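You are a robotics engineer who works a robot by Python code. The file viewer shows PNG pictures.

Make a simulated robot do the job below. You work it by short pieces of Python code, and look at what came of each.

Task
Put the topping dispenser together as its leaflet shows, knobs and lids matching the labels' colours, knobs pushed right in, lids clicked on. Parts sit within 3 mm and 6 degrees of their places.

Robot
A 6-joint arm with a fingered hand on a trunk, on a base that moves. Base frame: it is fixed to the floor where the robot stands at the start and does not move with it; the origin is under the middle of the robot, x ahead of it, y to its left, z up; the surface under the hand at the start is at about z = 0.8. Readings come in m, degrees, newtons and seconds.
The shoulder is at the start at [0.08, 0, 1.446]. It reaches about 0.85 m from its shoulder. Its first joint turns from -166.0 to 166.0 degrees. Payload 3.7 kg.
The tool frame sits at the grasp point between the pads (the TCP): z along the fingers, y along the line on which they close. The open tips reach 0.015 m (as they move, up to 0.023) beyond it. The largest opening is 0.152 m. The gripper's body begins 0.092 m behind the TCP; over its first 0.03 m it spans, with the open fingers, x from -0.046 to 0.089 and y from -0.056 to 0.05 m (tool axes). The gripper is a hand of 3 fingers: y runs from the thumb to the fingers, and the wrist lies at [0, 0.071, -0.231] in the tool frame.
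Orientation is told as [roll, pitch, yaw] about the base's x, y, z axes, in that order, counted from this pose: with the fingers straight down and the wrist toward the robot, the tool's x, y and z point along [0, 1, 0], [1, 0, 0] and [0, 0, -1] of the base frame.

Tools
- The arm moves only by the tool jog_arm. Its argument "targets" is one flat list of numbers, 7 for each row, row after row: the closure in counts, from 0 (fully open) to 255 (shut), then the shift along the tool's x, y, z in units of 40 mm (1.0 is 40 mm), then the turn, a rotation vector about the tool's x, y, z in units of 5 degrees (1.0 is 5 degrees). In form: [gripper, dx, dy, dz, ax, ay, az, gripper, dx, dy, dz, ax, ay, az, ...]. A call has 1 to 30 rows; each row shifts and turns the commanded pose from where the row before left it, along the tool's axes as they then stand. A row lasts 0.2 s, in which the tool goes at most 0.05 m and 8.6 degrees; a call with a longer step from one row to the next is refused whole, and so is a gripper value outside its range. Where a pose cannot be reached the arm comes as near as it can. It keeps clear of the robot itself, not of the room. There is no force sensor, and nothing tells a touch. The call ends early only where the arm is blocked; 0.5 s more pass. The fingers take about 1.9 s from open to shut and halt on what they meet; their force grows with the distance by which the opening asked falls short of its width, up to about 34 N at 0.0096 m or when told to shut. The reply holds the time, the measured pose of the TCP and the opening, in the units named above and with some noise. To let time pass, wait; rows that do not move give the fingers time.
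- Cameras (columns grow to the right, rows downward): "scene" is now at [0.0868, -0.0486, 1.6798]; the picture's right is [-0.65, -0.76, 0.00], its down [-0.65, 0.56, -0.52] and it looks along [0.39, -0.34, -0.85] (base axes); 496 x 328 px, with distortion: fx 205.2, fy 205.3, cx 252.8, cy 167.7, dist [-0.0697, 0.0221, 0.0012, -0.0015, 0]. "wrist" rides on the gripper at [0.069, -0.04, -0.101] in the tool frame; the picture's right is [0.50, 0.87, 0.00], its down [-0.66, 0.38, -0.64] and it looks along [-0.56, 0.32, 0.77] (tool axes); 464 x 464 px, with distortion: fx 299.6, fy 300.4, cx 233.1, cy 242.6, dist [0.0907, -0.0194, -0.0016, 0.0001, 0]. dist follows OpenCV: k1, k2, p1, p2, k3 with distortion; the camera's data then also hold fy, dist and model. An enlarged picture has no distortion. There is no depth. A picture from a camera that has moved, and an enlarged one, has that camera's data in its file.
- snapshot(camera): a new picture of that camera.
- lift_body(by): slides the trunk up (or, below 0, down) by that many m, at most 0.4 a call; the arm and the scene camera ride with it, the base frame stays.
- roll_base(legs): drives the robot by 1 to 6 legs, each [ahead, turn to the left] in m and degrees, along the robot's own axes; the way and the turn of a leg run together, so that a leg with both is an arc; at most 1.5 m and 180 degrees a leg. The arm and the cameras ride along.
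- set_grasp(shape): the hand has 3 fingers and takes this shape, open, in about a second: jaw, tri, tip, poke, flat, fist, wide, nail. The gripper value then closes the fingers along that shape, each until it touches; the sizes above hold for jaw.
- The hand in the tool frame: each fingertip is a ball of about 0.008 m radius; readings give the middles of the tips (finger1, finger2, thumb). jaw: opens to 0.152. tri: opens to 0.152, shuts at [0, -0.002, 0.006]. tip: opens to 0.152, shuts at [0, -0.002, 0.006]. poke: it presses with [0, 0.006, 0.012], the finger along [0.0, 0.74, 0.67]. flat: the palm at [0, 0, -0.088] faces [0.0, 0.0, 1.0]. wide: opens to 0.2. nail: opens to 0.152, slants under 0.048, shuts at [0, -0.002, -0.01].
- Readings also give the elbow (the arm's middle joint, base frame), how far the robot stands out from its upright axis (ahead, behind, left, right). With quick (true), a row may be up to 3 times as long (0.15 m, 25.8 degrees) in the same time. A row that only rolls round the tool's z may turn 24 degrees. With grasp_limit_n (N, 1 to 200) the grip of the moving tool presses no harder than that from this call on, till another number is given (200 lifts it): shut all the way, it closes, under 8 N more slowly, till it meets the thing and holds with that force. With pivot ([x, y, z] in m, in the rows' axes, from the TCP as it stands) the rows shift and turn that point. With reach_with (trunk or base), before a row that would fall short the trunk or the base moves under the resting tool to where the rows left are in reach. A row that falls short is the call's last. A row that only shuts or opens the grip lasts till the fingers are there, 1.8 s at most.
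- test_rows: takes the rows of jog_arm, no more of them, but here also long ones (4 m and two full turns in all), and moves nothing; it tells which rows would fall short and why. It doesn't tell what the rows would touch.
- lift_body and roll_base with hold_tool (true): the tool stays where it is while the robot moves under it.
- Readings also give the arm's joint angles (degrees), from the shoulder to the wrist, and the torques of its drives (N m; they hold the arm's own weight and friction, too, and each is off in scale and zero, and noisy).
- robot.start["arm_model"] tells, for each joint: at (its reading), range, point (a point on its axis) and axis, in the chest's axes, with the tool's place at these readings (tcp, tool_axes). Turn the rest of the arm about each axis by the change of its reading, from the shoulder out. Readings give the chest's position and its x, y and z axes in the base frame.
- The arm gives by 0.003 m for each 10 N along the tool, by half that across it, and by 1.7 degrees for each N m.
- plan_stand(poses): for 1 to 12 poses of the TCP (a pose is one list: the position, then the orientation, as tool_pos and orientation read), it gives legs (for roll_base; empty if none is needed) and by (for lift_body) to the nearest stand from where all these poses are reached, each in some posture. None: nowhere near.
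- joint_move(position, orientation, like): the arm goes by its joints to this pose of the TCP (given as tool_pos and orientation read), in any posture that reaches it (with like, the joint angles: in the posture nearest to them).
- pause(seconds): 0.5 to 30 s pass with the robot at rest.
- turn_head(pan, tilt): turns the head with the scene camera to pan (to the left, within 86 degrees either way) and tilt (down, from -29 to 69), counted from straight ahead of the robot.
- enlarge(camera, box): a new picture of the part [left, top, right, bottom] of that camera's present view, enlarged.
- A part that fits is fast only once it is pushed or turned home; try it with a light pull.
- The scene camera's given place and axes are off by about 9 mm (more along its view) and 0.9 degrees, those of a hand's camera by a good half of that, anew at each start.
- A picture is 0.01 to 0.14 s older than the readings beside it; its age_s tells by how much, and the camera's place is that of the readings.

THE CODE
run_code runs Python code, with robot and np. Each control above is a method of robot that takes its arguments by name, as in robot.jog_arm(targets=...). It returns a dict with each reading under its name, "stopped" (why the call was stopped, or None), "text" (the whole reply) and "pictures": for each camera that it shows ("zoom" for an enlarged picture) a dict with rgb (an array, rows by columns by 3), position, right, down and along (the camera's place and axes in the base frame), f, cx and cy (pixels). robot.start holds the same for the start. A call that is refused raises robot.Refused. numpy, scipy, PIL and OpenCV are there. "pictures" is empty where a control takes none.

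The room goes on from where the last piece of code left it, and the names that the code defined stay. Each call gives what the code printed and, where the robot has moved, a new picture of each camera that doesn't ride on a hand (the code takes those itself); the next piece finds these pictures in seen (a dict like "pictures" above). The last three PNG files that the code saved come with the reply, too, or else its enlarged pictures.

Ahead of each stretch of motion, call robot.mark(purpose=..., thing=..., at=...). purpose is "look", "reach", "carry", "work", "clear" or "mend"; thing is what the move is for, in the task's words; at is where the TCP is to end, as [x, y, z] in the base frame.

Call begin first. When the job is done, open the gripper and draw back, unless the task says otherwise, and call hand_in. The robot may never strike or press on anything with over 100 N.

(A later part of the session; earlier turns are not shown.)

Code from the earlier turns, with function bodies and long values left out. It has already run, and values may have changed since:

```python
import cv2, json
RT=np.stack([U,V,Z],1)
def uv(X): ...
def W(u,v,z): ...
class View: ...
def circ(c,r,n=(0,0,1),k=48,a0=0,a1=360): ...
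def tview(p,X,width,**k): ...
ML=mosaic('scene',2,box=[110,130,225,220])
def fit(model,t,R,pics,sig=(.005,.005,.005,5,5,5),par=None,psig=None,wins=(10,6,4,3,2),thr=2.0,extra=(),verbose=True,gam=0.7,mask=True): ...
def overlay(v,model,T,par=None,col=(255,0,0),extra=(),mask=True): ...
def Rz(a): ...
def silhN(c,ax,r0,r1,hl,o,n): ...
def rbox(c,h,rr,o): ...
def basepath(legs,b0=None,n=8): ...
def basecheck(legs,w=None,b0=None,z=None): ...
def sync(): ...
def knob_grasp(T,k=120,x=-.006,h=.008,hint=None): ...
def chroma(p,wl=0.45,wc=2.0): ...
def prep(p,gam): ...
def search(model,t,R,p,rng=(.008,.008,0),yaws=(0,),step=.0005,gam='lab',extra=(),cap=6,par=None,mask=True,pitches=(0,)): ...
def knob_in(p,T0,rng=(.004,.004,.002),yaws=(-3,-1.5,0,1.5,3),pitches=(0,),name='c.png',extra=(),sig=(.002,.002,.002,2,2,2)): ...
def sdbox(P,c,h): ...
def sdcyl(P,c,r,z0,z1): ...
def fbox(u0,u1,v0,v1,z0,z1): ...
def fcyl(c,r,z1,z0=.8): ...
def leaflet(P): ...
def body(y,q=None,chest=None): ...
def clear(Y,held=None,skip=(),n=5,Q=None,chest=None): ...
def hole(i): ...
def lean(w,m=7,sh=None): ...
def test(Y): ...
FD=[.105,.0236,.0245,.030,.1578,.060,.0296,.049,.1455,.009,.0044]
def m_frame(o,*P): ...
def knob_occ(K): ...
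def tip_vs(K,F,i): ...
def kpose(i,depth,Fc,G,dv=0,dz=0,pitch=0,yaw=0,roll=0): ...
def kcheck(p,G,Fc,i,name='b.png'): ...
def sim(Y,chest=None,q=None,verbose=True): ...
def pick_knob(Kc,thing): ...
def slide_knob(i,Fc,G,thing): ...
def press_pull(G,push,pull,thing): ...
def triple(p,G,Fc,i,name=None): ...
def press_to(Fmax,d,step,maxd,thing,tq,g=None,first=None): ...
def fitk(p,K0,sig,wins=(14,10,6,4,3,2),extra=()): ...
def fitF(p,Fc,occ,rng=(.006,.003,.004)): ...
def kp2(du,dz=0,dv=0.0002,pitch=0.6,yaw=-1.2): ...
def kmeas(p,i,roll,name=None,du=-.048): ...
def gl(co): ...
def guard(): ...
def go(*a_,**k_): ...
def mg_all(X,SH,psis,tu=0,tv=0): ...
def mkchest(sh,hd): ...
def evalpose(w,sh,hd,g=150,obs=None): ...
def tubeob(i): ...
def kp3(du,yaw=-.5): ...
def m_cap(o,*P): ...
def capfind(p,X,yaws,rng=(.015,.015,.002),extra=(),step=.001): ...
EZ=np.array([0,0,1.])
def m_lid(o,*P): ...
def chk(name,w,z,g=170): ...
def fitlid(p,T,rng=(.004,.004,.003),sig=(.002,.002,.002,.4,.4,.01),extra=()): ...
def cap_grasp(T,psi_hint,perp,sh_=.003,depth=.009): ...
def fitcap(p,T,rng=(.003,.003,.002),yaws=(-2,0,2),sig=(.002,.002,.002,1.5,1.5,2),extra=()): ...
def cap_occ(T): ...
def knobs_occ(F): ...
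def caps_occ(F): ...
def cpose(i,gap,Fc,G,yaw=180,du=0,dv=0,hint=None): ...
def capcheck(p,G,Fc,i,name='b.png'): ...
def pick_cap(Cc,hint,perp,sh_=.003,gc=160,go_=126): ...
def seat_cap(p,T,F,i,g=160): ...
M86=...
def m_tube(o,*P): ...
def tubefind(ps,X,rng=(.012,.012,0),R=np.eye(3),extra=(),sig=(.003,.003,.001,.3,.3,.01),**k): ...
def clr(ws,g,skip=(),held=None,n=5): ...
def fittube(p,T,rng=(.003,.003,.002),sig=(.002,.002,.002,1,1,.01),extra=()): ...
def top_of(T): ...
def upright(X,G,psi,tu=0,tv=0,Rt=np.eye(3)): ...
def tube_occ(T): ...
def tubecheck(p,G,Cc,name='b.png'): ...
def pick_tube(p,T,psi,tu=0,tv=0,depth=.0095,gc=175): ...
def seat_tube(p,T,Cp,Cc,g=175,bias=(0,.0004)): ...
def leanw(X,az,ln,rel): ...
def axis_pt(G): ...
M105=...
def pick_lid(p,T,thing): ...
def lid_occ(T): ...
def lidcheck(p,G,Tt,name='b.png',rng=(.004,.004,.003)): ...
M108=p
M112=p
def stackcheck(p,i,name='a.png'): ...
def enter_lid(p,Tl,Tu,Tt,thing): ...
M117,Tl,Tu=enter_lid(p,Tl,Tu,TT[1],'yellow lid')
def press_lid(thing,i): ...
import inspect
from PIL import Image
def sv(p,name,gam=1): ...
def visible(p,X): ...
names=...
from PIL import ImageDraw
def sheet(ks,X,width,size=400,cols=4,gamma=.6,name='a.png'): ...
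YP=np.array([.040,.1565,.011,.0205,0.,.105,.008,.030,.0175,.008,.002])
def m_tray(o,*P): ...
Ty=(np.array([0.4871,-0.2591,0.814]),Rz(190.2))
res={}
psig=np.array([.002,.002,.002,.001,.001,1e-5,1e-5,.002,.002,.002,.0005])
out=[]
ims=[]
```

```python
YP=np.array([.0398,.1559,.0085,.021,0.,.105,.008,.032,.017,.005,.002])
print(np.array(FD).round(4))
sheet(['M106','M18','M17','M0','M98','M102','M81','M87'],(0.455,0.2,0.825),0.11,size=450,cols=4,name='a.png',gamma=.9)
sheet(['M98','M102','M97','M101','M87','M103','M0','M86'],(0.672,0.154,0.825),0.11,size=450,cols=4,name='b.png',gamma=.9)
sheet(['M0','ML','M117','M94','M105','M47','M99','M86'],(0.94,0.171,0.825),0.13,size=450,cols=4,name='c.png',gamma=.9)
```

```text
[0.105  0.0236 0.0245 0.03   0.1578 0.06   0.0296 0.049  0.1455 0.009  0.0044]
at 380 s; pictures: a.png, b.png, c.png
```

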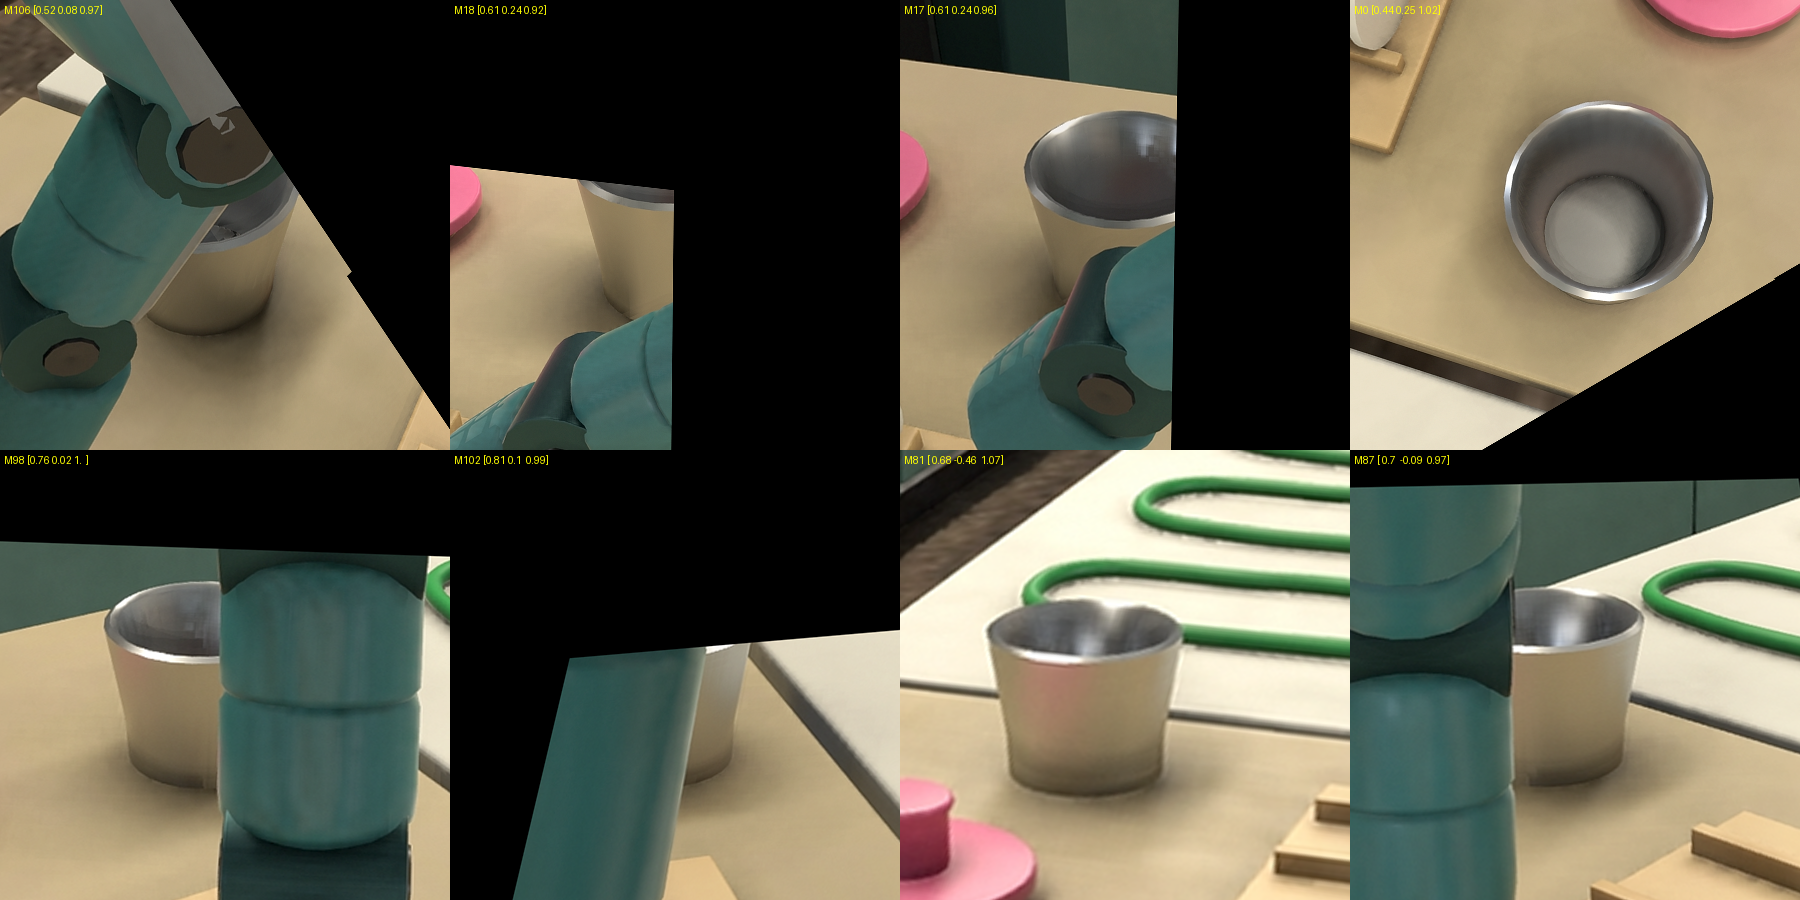

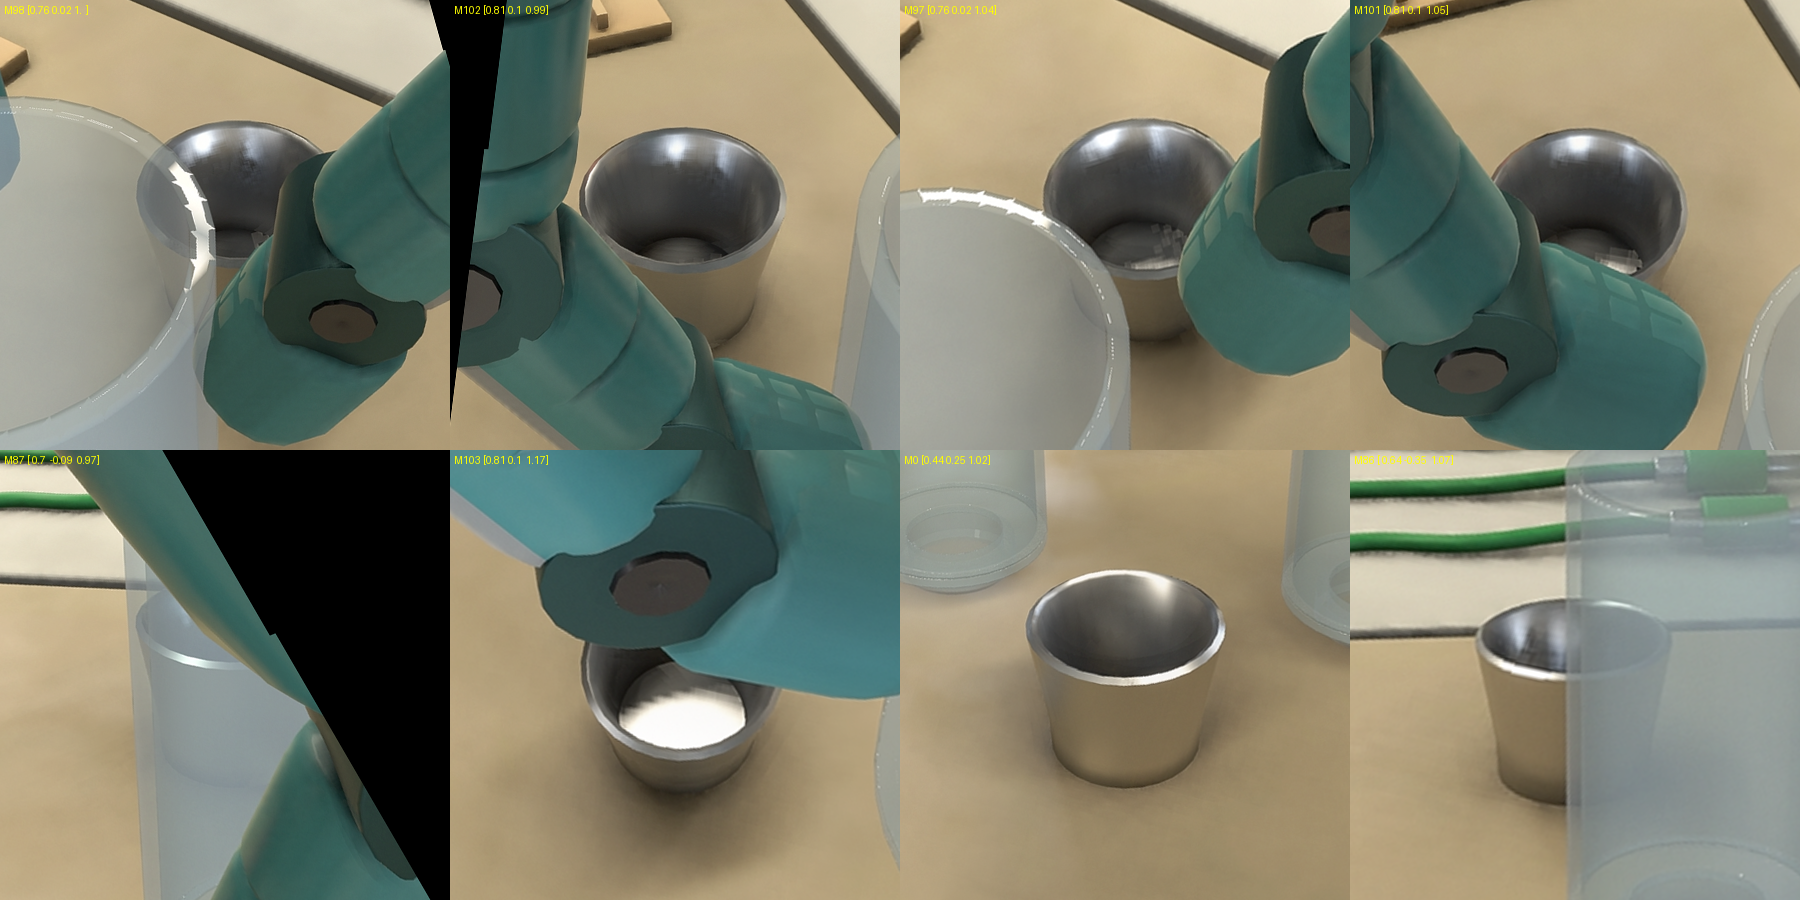

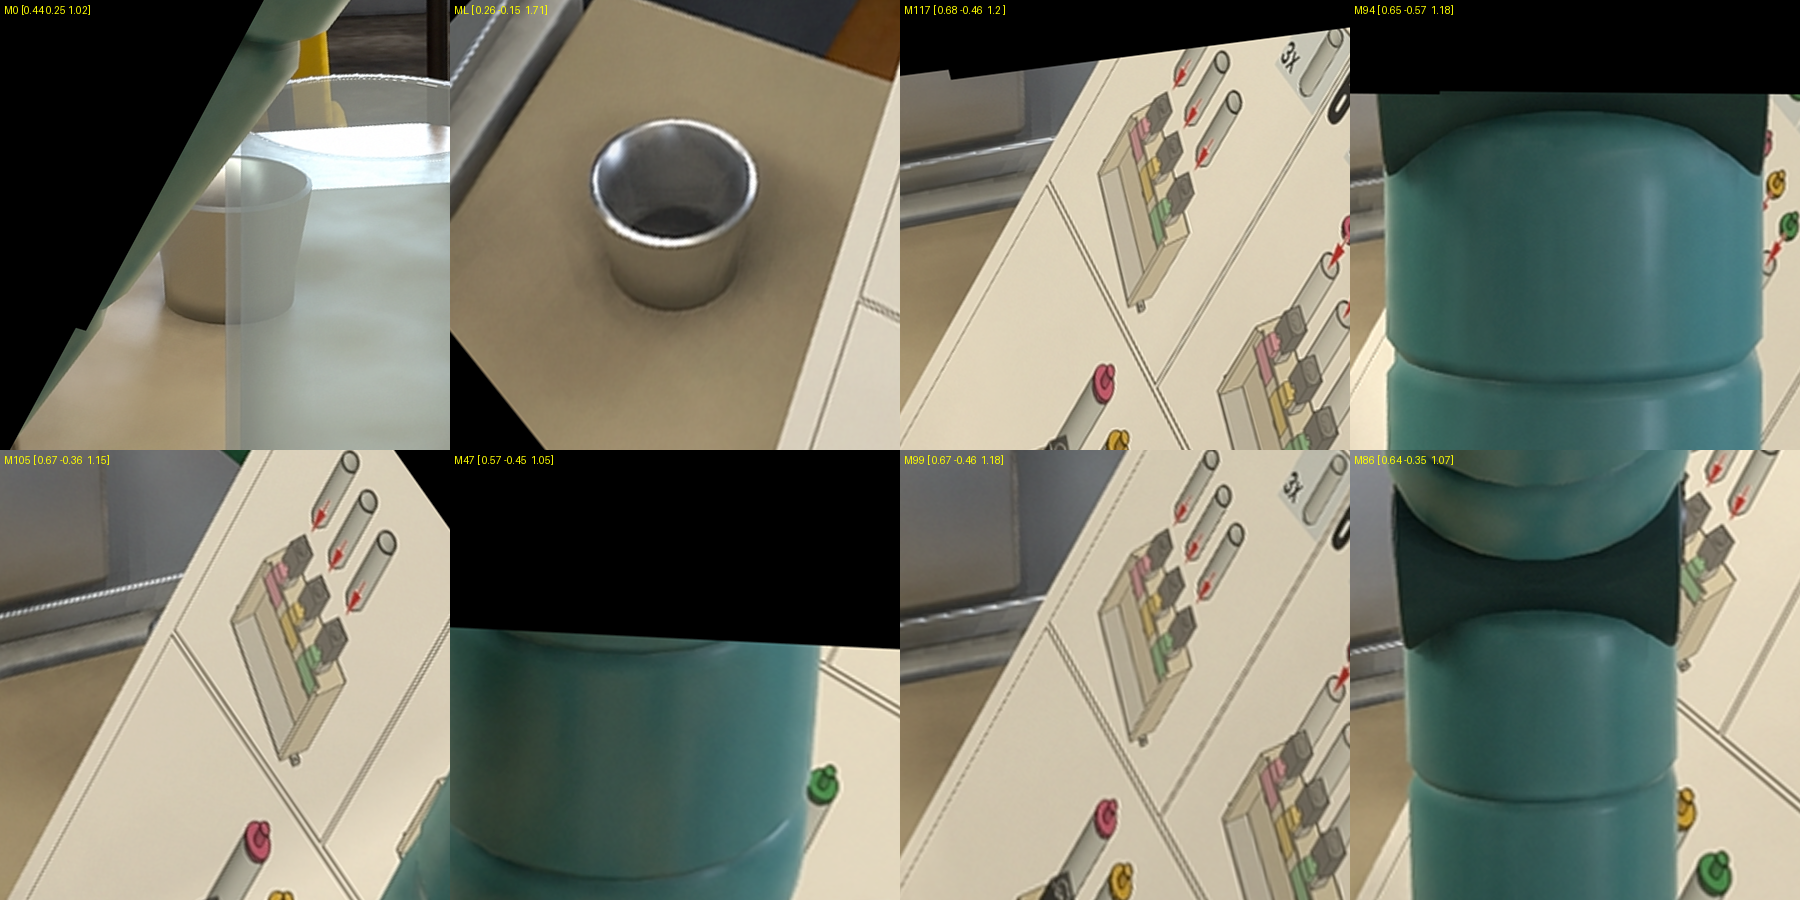

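```python
QP=np.array([.0195,.010,.0242,.038,.0018,.0165,.003])
def m_cup(o,*P):
    rb,hf,rt,H,tw,ri,zf=P if P else QP
    cs=[circ([0,0,H-.0006],rt,k=72),circ([0,0,H],rt-tw,k=48),circ([0,0,0],rb,k=60)]+silhN([0,0,hf/2],EZ,rb,rb,hf*.4,o,10)+silhN([0,0,(hf+H)/2],EZ,rb,rt,(H-hf)/2,o,28)
    occ=[('cyl',np.array([0,0,hf/2]),EZ,rb,hf/2)]+[('cyl',np.array([0,0,hf+(H-hf)*(k+.5)/6]),EZ,rb+(rt-rb)*k/6-.0003,(H-hf)/12-.0002) for k in range(5)]
    return cs,occ
ims=[]
for k,X in [('M0',(0.672,0.154)),('M102',(0.672,0.154)),('M97',(0.672,0.154)),('M81',(0.455,0.2)),('M0',(0.455,0.2)),('M17',(0.455,0.2)),('ML',(0.94,0.171)),('M0',(0.94,0.171))]:
    q=globals()[k];chroma(q,wl=1.2,wc=2.0)
    T=search(m_cup,np.r_[X,.804],np.eye(3),q,(.008,.008,0),step=.0007,mask=(k!='ML'))
    r_=fit(m_cup,*T,q,par=QP,psig=np.array([.001,.002,.001,.003,.0005,1e-5,1e-5]),wins=(7,5,4,3,2),sig=(.003,.003,.0007,.05,.05,.01),gam='lab',mask=(k!='ML'))
    ims.append(np.asarray(overlay(View(q,r_[0]+[0,0,.02],0.09,size=450,gamma=.9),m_cup,r_[:2],par=r_[-1],mask=(k!='ML')).im))
Image.fromarray(np.vstack([np.hstack(ims[:4]),np.hstack(ims[4:])]).astype(np.uint8)).save('a.png')
```

```text
fit [0.6729 0.1536 0.8041] shift mm [ 1.9 -0.8  0.1] turn [-0.  0. -0.] +- [0.8 0.4 0.7 0.  0.  0. ] [19.02  9.25 23.72 36.19  1.62 16.5   3.  ] n 192/229 med 0.26
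fit [0.6762 0.1543 0.804 ] shift mm [-1.1  1.3  0. ] turn [-0. -0.  0.] +- [1.  0.4 0.7 0.  0.  0. ] [19.34  9.47 23.75 36.04  1.52 16.5   3.  ] n 141/180 med 0.39
fit [0.6671 0.1528 0.804 ] shift mm [ 0.3  0.5 -0. ] turn [-0.  0.  0.] +- [0.8 1.2 0.7 0.  0.  0. ] [18.89 10.29 24.06 37.04  1.87 16.5   3.  ] n 56/223 med 0.60
fit [0.4484 0.1897 0.8036] shift mm [ 1.4 -2.3 -0.4] turn [ 0. -0. -0.] +- [0.7 1.7 0.6 0.  0.  0. ] [19.15  9.76 23.71 36.06  1.85 16.5   3.  ] n 217/231 med 0.28
fit [0.4484 0.1952 0.8039] shift mm [ 0.   0.4 -0.1] turn [ 0.  0. -0.] +- [0.1 0.6 0.7 0.  0.  0. ] [19.26  8.81 23.84 36.28  1.51 16.5   3.  ] n 162/194 med 0.41
fit [0.4513 0.1988 0.804 ] shift mm [-0.6 -0.9 -0. ] turn [ 0. -0.  0.] +- [1.7 0.5 0.7 0.  0.  0. ] [19.23 10.37 23.6  37.04  1.73 16.5   3.  ] n 85/125 med 0.36
fit [0.9432 0.1728 0.804 ] shift mm [ 0. -0. -0.] turn [ 0. -0. -0.] +- [1.  0.5 0.7 0.  0.  0. ] [18.93 10.2  23.58 36.34  1.85 16.5   3.  ] n 183/230 med 0.38
fit [0.9344 0.1706 0.8043] shift mm [ 2.4 -0.8  0.3] turn [-0.  0.  0.] +- [1.5 0.3 0.6 0.  0.  0. ] [18.88  9.38 23.78 36.28  1.8  16.5   3.  ] n 145/193 med 0.22
at 380 s; pictures: a.png
```

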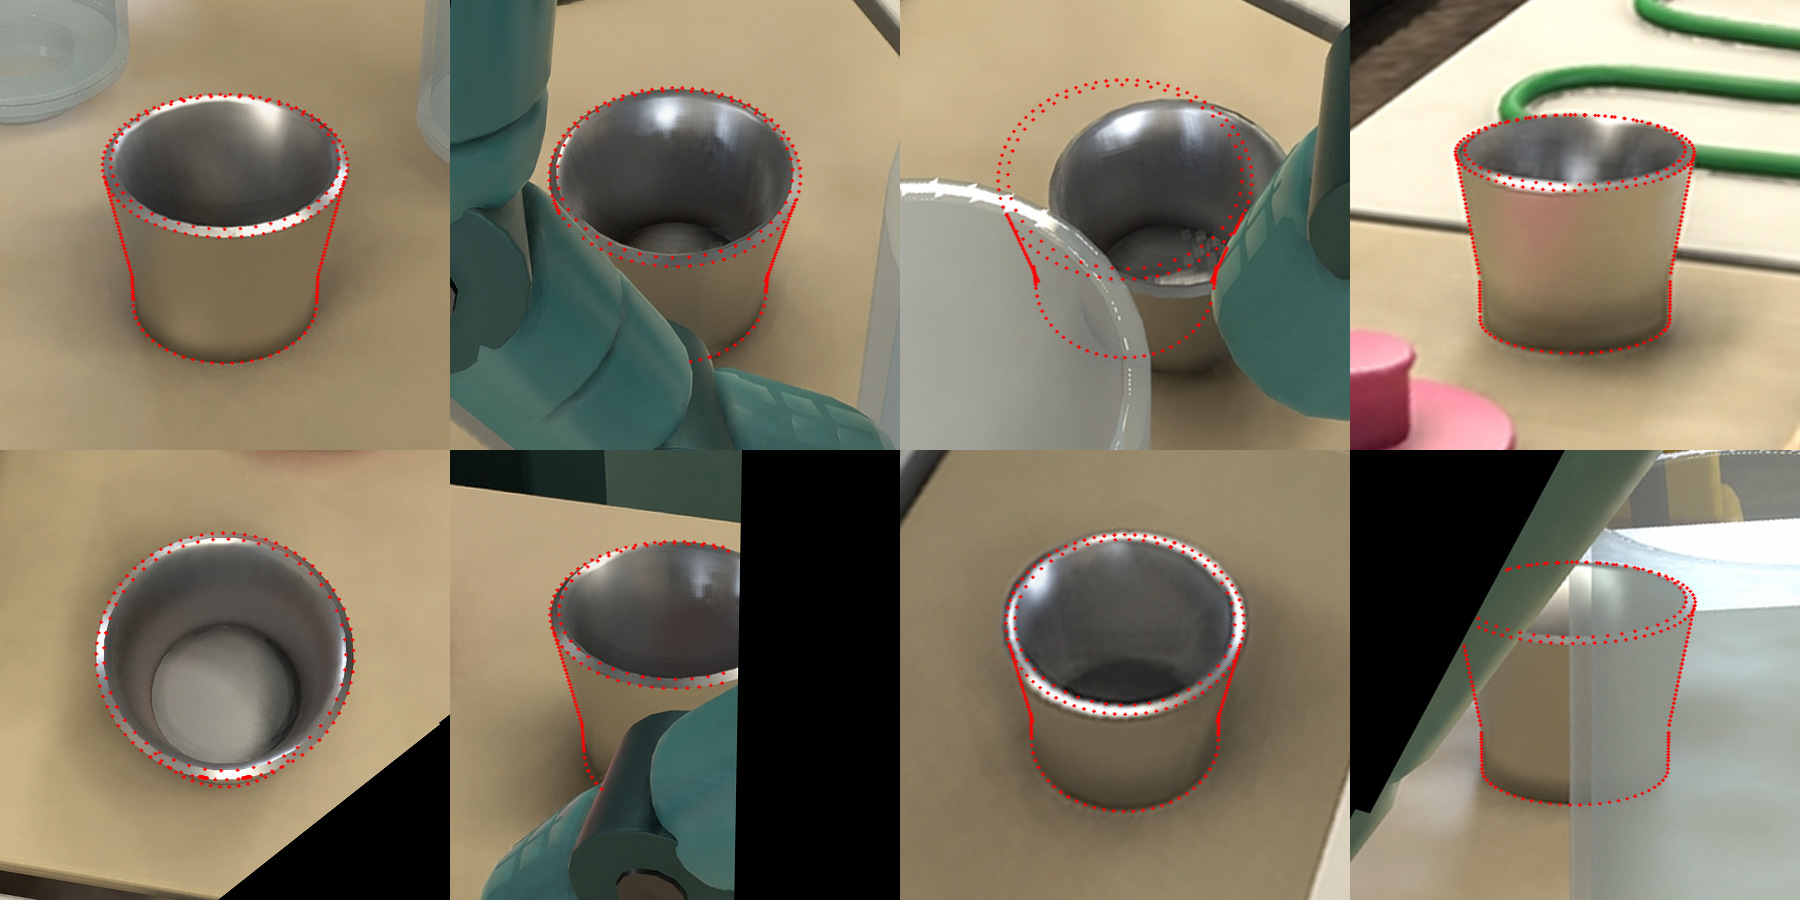

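```python
QP=np.array([.0191,.0093,.0238,.0362,.0018,.0165,.003])
CUP={'F':np.array([0.4495,0.195,0.804]),'M':np.array([0.674,0.154,0.804]),'B':np.array([0.939,0.1715,0.804])}
def seesin(p,X):
    c=uv(np.array(p['position']))
    if c[0]>0.64: return False
    t=(0.65-c[0])/(X[0]-c[0]);P=c+t*(np.array(X)-c)
    t2=(0.633-c[0])/(X[0]-c[0]);P2=c+t2*(np.array(X)-c)
    return P[2]<0.897 and -0.54<P2[1]<-0.224
for X in [(0.722,-0.3,0.81),(0.722,-0.38,0.81),(0.722,-0.46,0.81),(0.70,-0.23,0.81),(0.70,-0.53,0.81),(0.68,-0.277,0.88),(0.68,-0.487,0.88)]:
    L=[(round(float(visible(globals()[k],X)[2]),1),k) for k in names if visible(globals()[k],X)[0] and seesin(globals()[k],X)]
    print(X,sorted(L)[::-1][:14])
X=(0.85,-0.22,0.86)
print(sorted([(round(float(visible(globals()[k],X)[2]),1),k) for k in names if visible(globals()[k],X)[0]])[::-1][:30])
```

```text
(0.722, -0.3, 0.81) [(2.2, 'M75'), (2.1, 'M114')]
(0.722, -0.38, 0.81) [(2.5, 'M75'), (2.4, 'M114')]
(0.722, -0.46, 0.81) [(4.1, 'M115'), (2.7, 'M75'), (2.6, 'M114'), (1.4, 'M0')]
(0.7, -0.23, 0.81) [(4.2, 'M53'), (4.2, 'M27'), (3.2, 'M59'), (3.0, 'M54'), (2.7, 'M33'), (2.7, 'M26'), (2.5, 'M68'), (2.4, 'M48'), (2.2, 'M57'), (2.0, 'M75'), (1.9, 'M67'), (1.9, 'M114')]
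(0.7, -0.53, 0.81) [(3.7, 'M68'), (2.9, 'M67'), (1.3, 'M0')]
(0.68, -0.277, 0.88) []
(0.68, -0.487, 0.88) [(3.4, 'M114')]
[(3.8, 'M29'), (3.8, 'M28'), (3.7, 'M112'), (3.7, 'M111'), (3.6, 'M109'), (3.6, 'M108'), (3.5, 'M93'), (3.5, 'M53'), (3.5, 'M27'), (3.3, 'M34'), (3.2, 'M117'), (3.2, 'M116'), (2.9, 'M56'), (2.9, 'M55'), (2.9, 'M44'), (2.9, 'M43'), (2.9, 'M42'), (2.8, 'M52'), (2.8, 'M105'), (2.7, 'M94'), (2.7, 'M59'), (2.6, 'M92'), (2.6, 'M86'), (2.6, 'M85'), (2.5, 'M84'), (2.5, 'M72'), (2.5, 'M54'), (2.4, 'M69'), (2.4, 'M118'), (2.4, 'M104')]
at 380 s; pictures: none, as the robot has not moved
```

```python
sheet(['M75','M114','M115','M68','M67','M0'],(0.70,-0.44,0.835),0.25,size=600,cols=3,name='a.png',gamma=.8)
sheet(['M29','M112','M108','M93','M53','M117','M34','M81','M105','M86','M72','M118'],(0.86,-0.2,0.87),0.26,size=450,cols=4,name='b.png',gamma=.9)
```

```text
at 380 s; pictures: a.png, b.png
```

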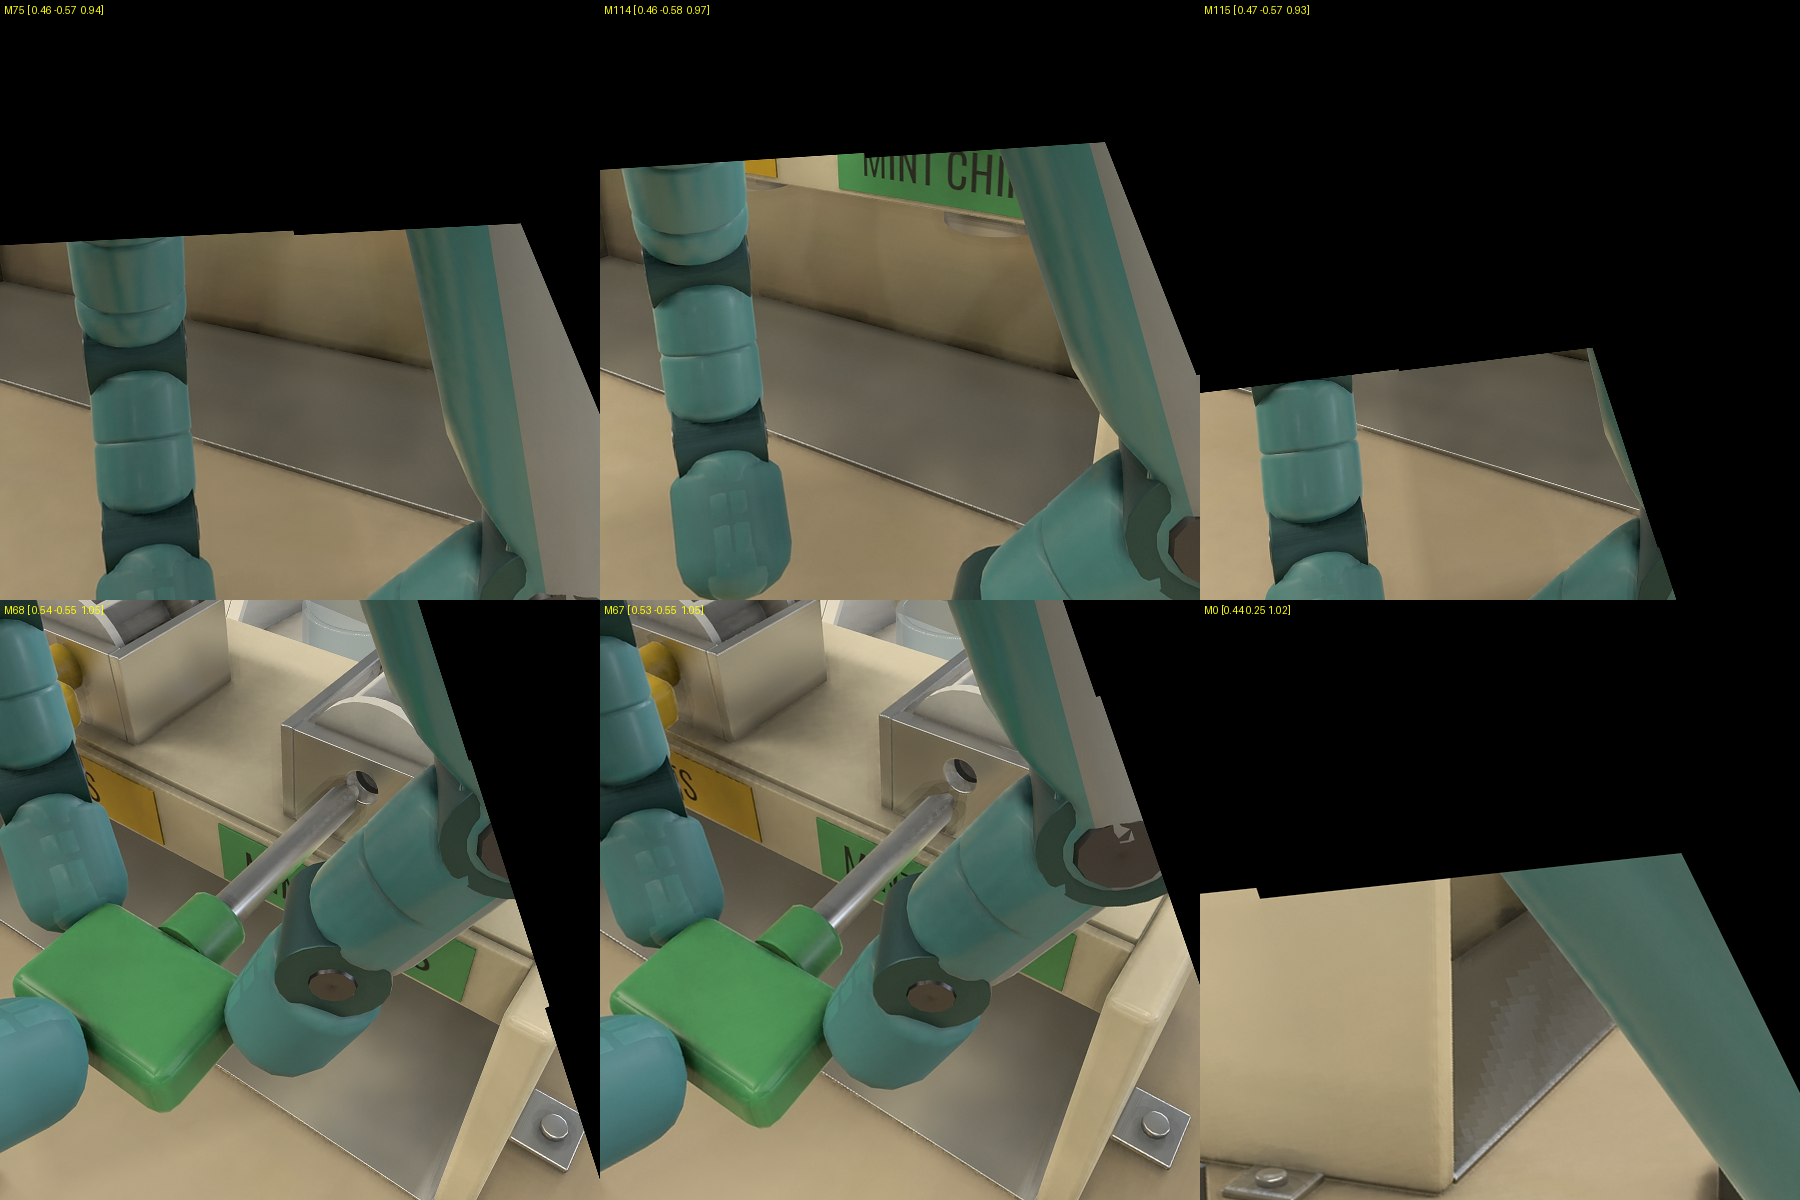

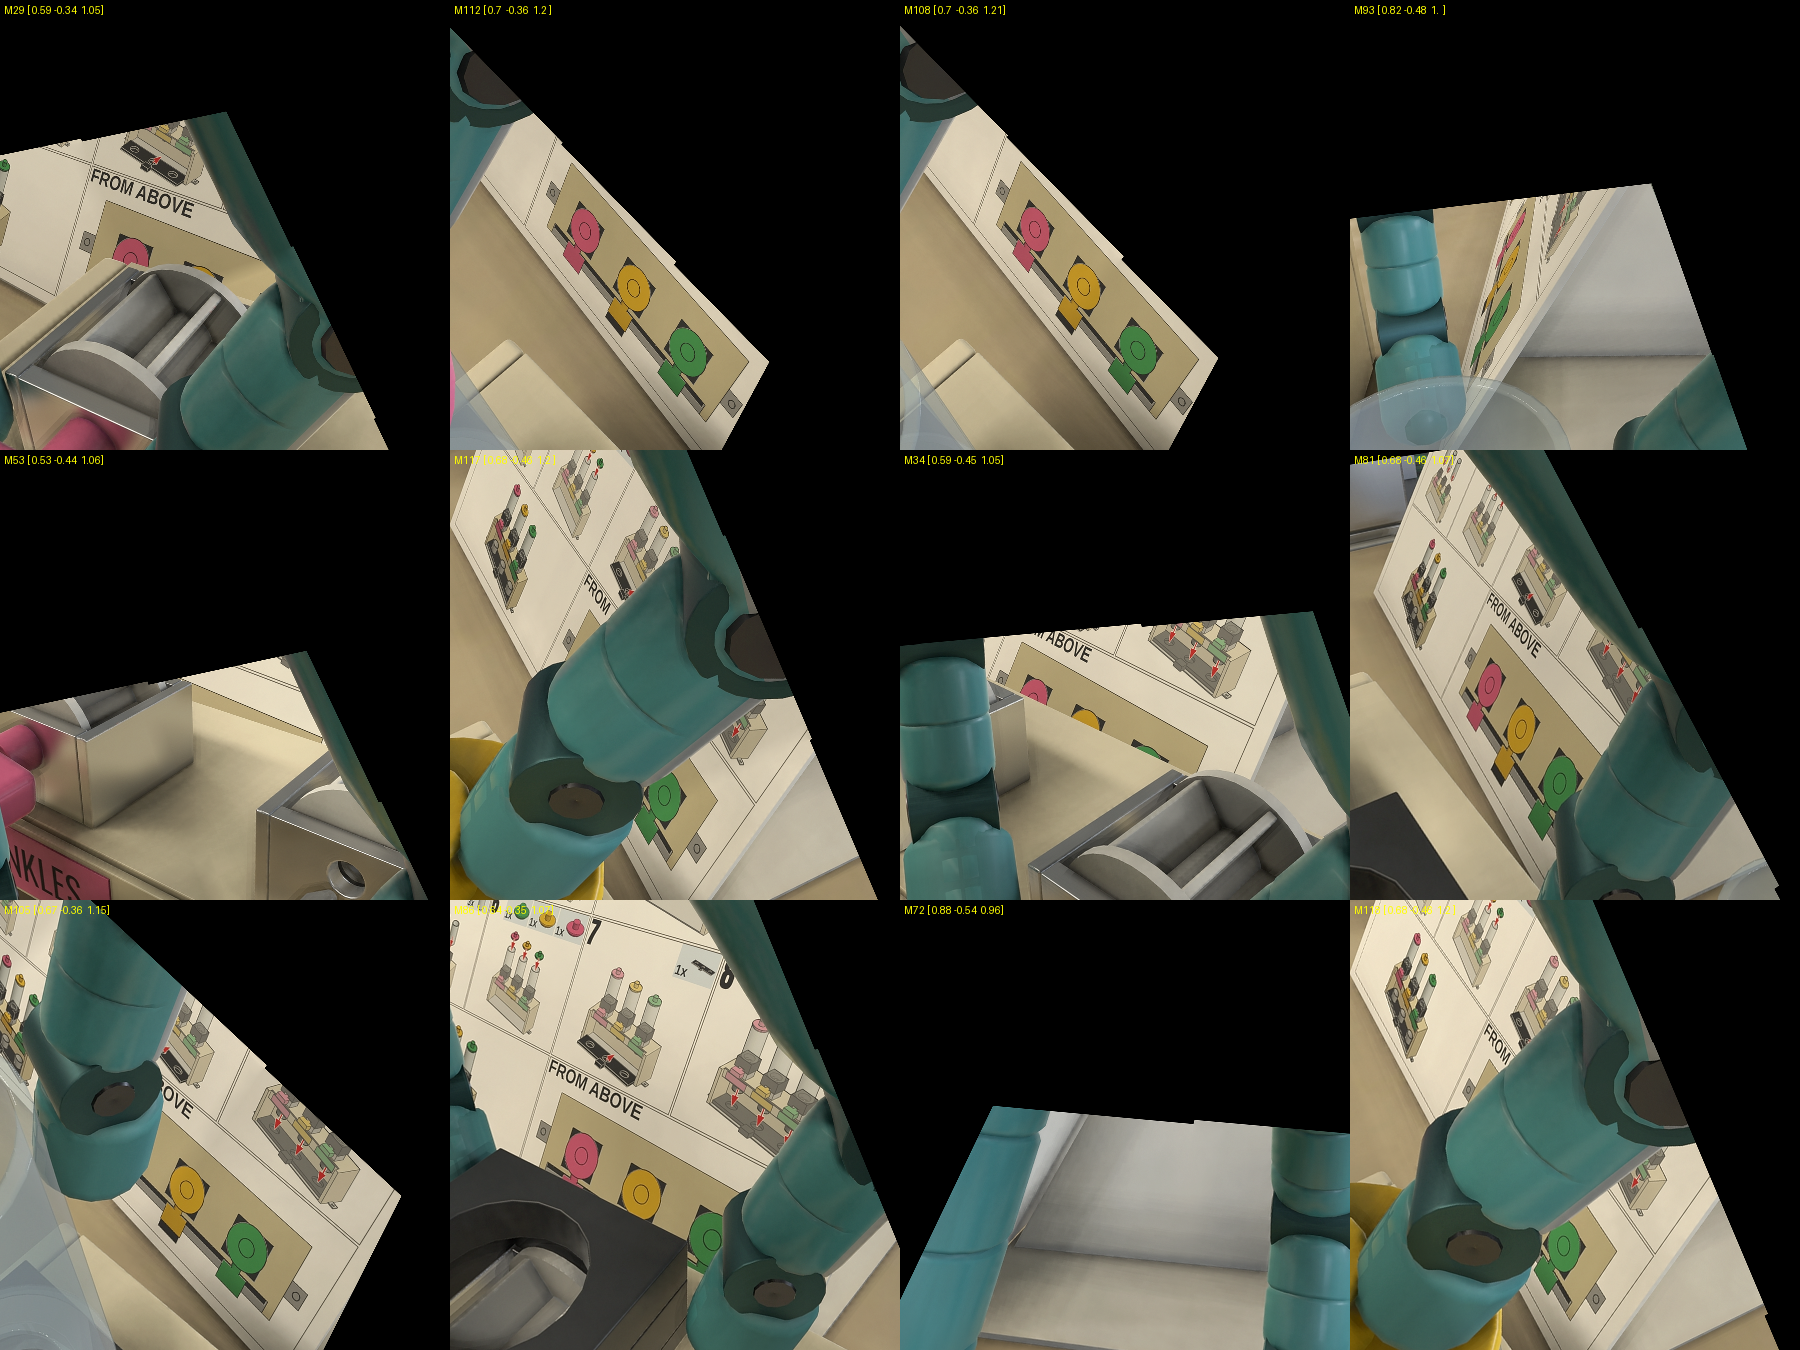

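```python
def warp_plane(q,O,e1,e2,w,h,ppm):
    xs,ys=np.meshgrid(np.arange(int(w*ppm))/ppm,np.arange(int(h*ppm))/ppm)
    P=O+xs[...,None]*e1+ys[...,None]*e2;Pw=P@RT.T
    d=Pw-np.array(q['position']);z=d@np.array(q['along'])
    mx=(q['cx']+q['f']*(d@np.array(q['right']))/z).astype(np.float32);my=(q['cy']+q['f']*(d@np.array(q['down']))/z).astype(np.float32)
    return cv2.remap(np.clip(q['rgb'],0,255).astype(np.uint8),mx,my,cv2.INTER_CUBIC)
print(W(1,0,0),RT@[1,0,0])
la=np.array([.851,.107,.804]);lb=np.array([.819,-.317,.804]);lc=np.array([.97,.085,1.09]);le1=(lb-la)/np.linalg.norm(lb-la);le2=lc-la-le1*((lc-la)@le1);le2/=np.linalg.norm(le2)
ims=[warp_plane(q,la+le1*.20+le2*.115,le1,-le2,.23,.115,7000) for q in (M112,M108)]
Image.fromarray(np.vstack(ims)).save('a.png')
ims=[warp_plane(q,la+le1*.20+le2*.205,le1,-le2,.23,.10,7000) for q in (M86,M105)]
Image.fromarray(np.vstack(ims)).save('b.png')
ims=[warp_plane(q,la+le1*.03+le2*.115,le1,-le2,.15,.11,7000) for q in (M117,ML)]
Image.fromarray(np.hstack(ims)).save('c.png')
```

```text
[ 0.955  -0.2967  0.    ] [ 0.955  -0.2967  0.    ]
at 380 s; pictures: a.png, b.png
```

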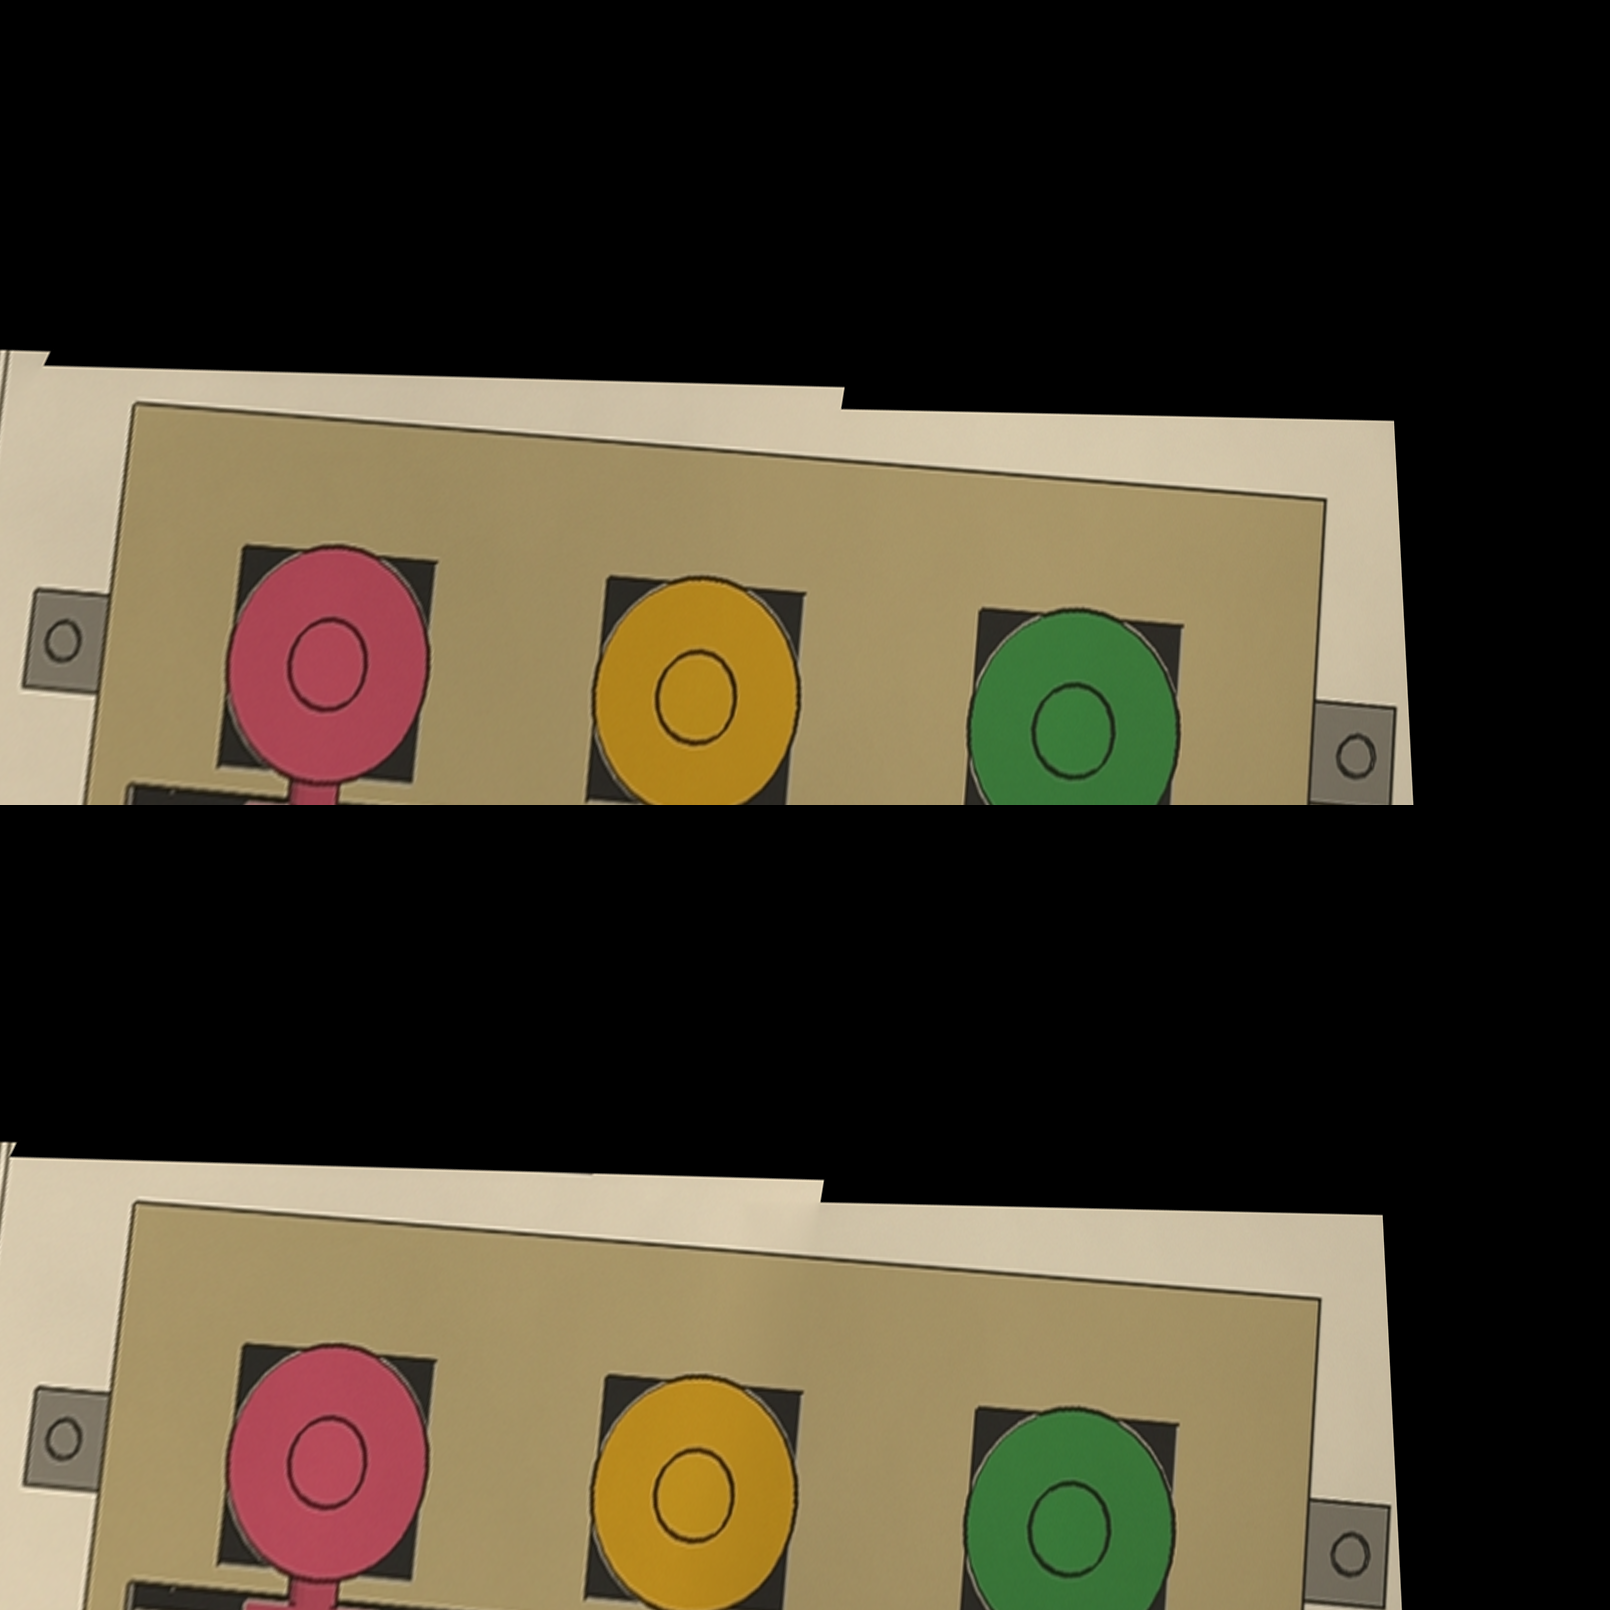

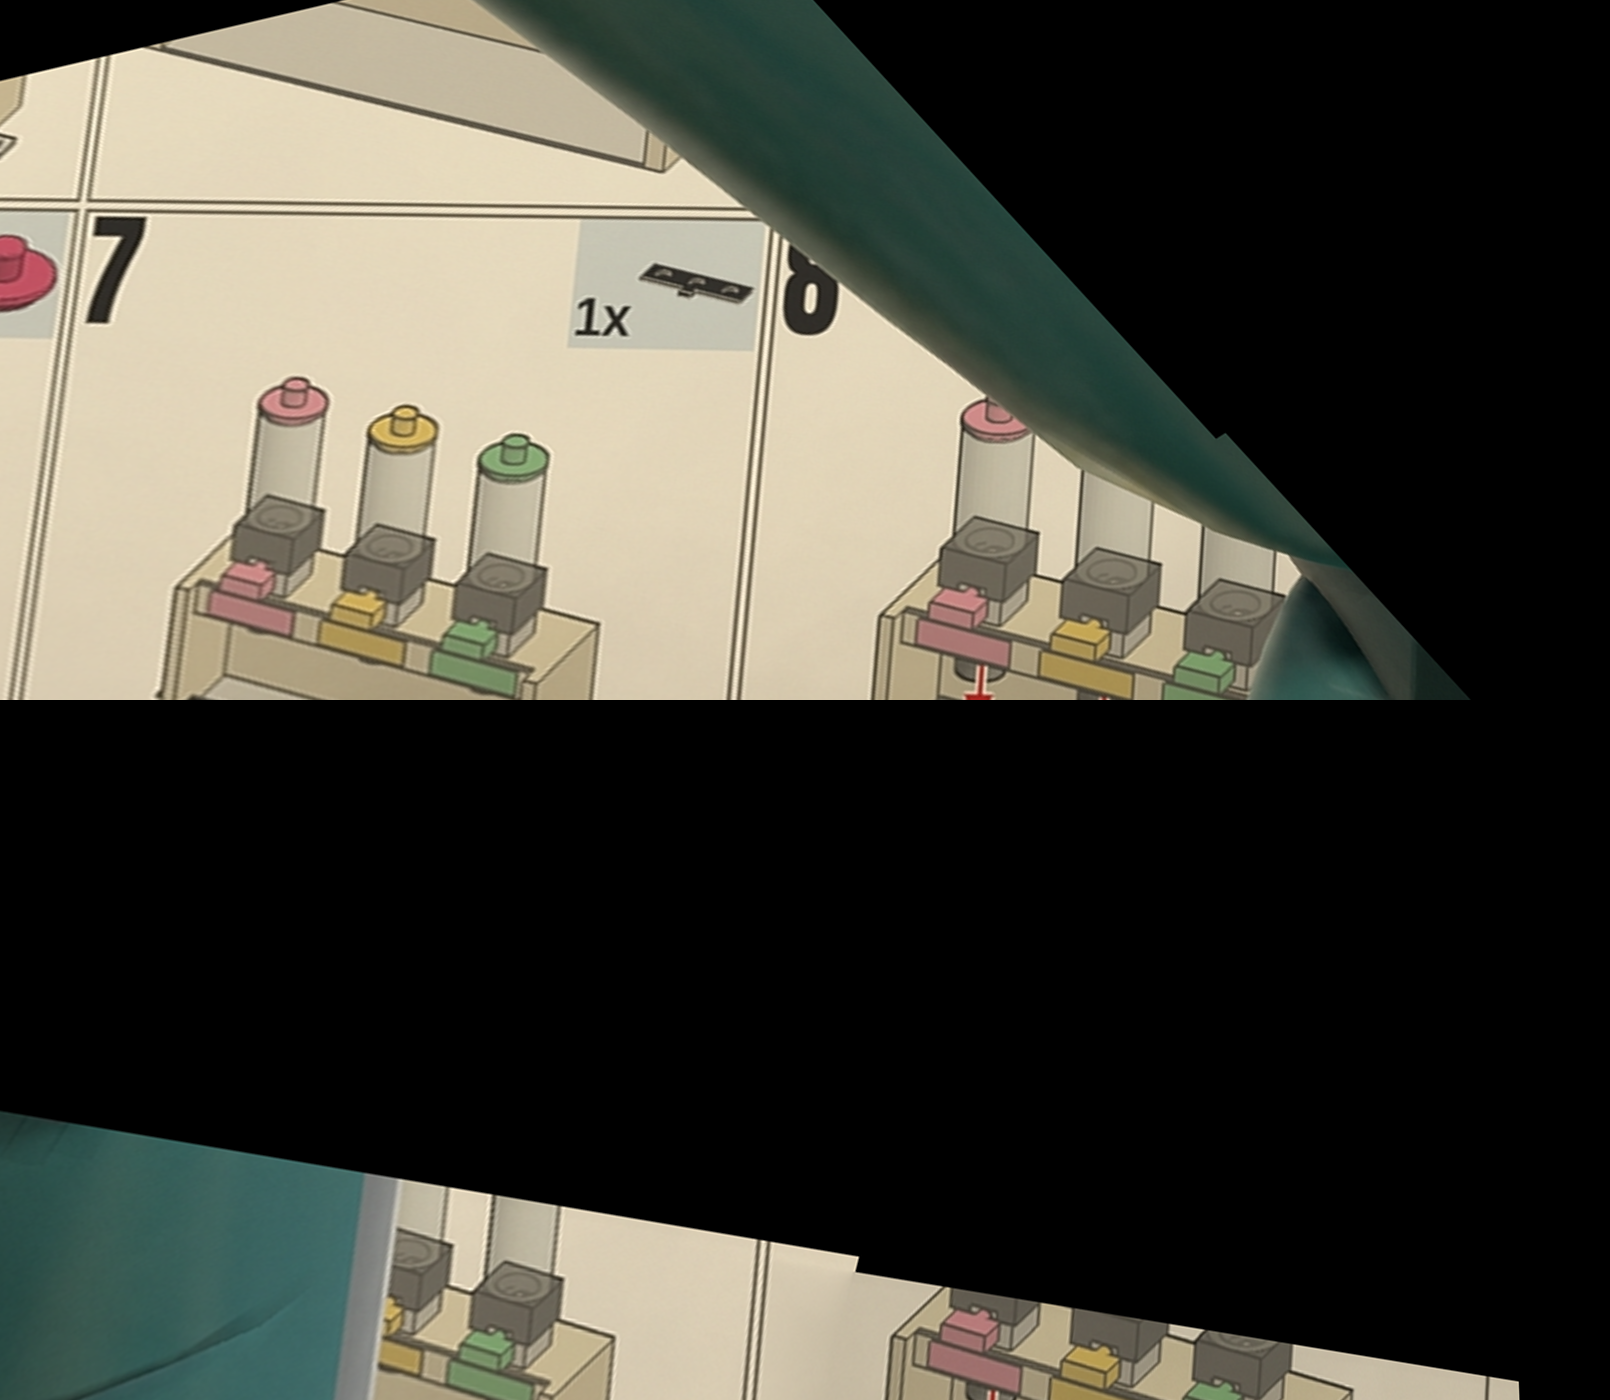

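```python
IMa=warp_plane(M112,la+le1*.20+le2*.07,le1,-le2,.22,.115,7000)
Image.fromarray(IMa).save('a.png')
ims=[warp_plane(q,la+le1*.20+le2*.15,le1,-le2,.23,.085,7000) for q in (M86,M105)]
Image.fromarray(np.vstack(ims)).save('b.png')
ims=[warp_plane(q,la+le1*.05+le2*.085,le1,-le2,.11,.11,7000) for q in (M117,ML)]
Image.fromarray(np.hstack(ims)).save('c.png')
```

```text
at 380 s; pictures: a.png, b.png, c.png
```

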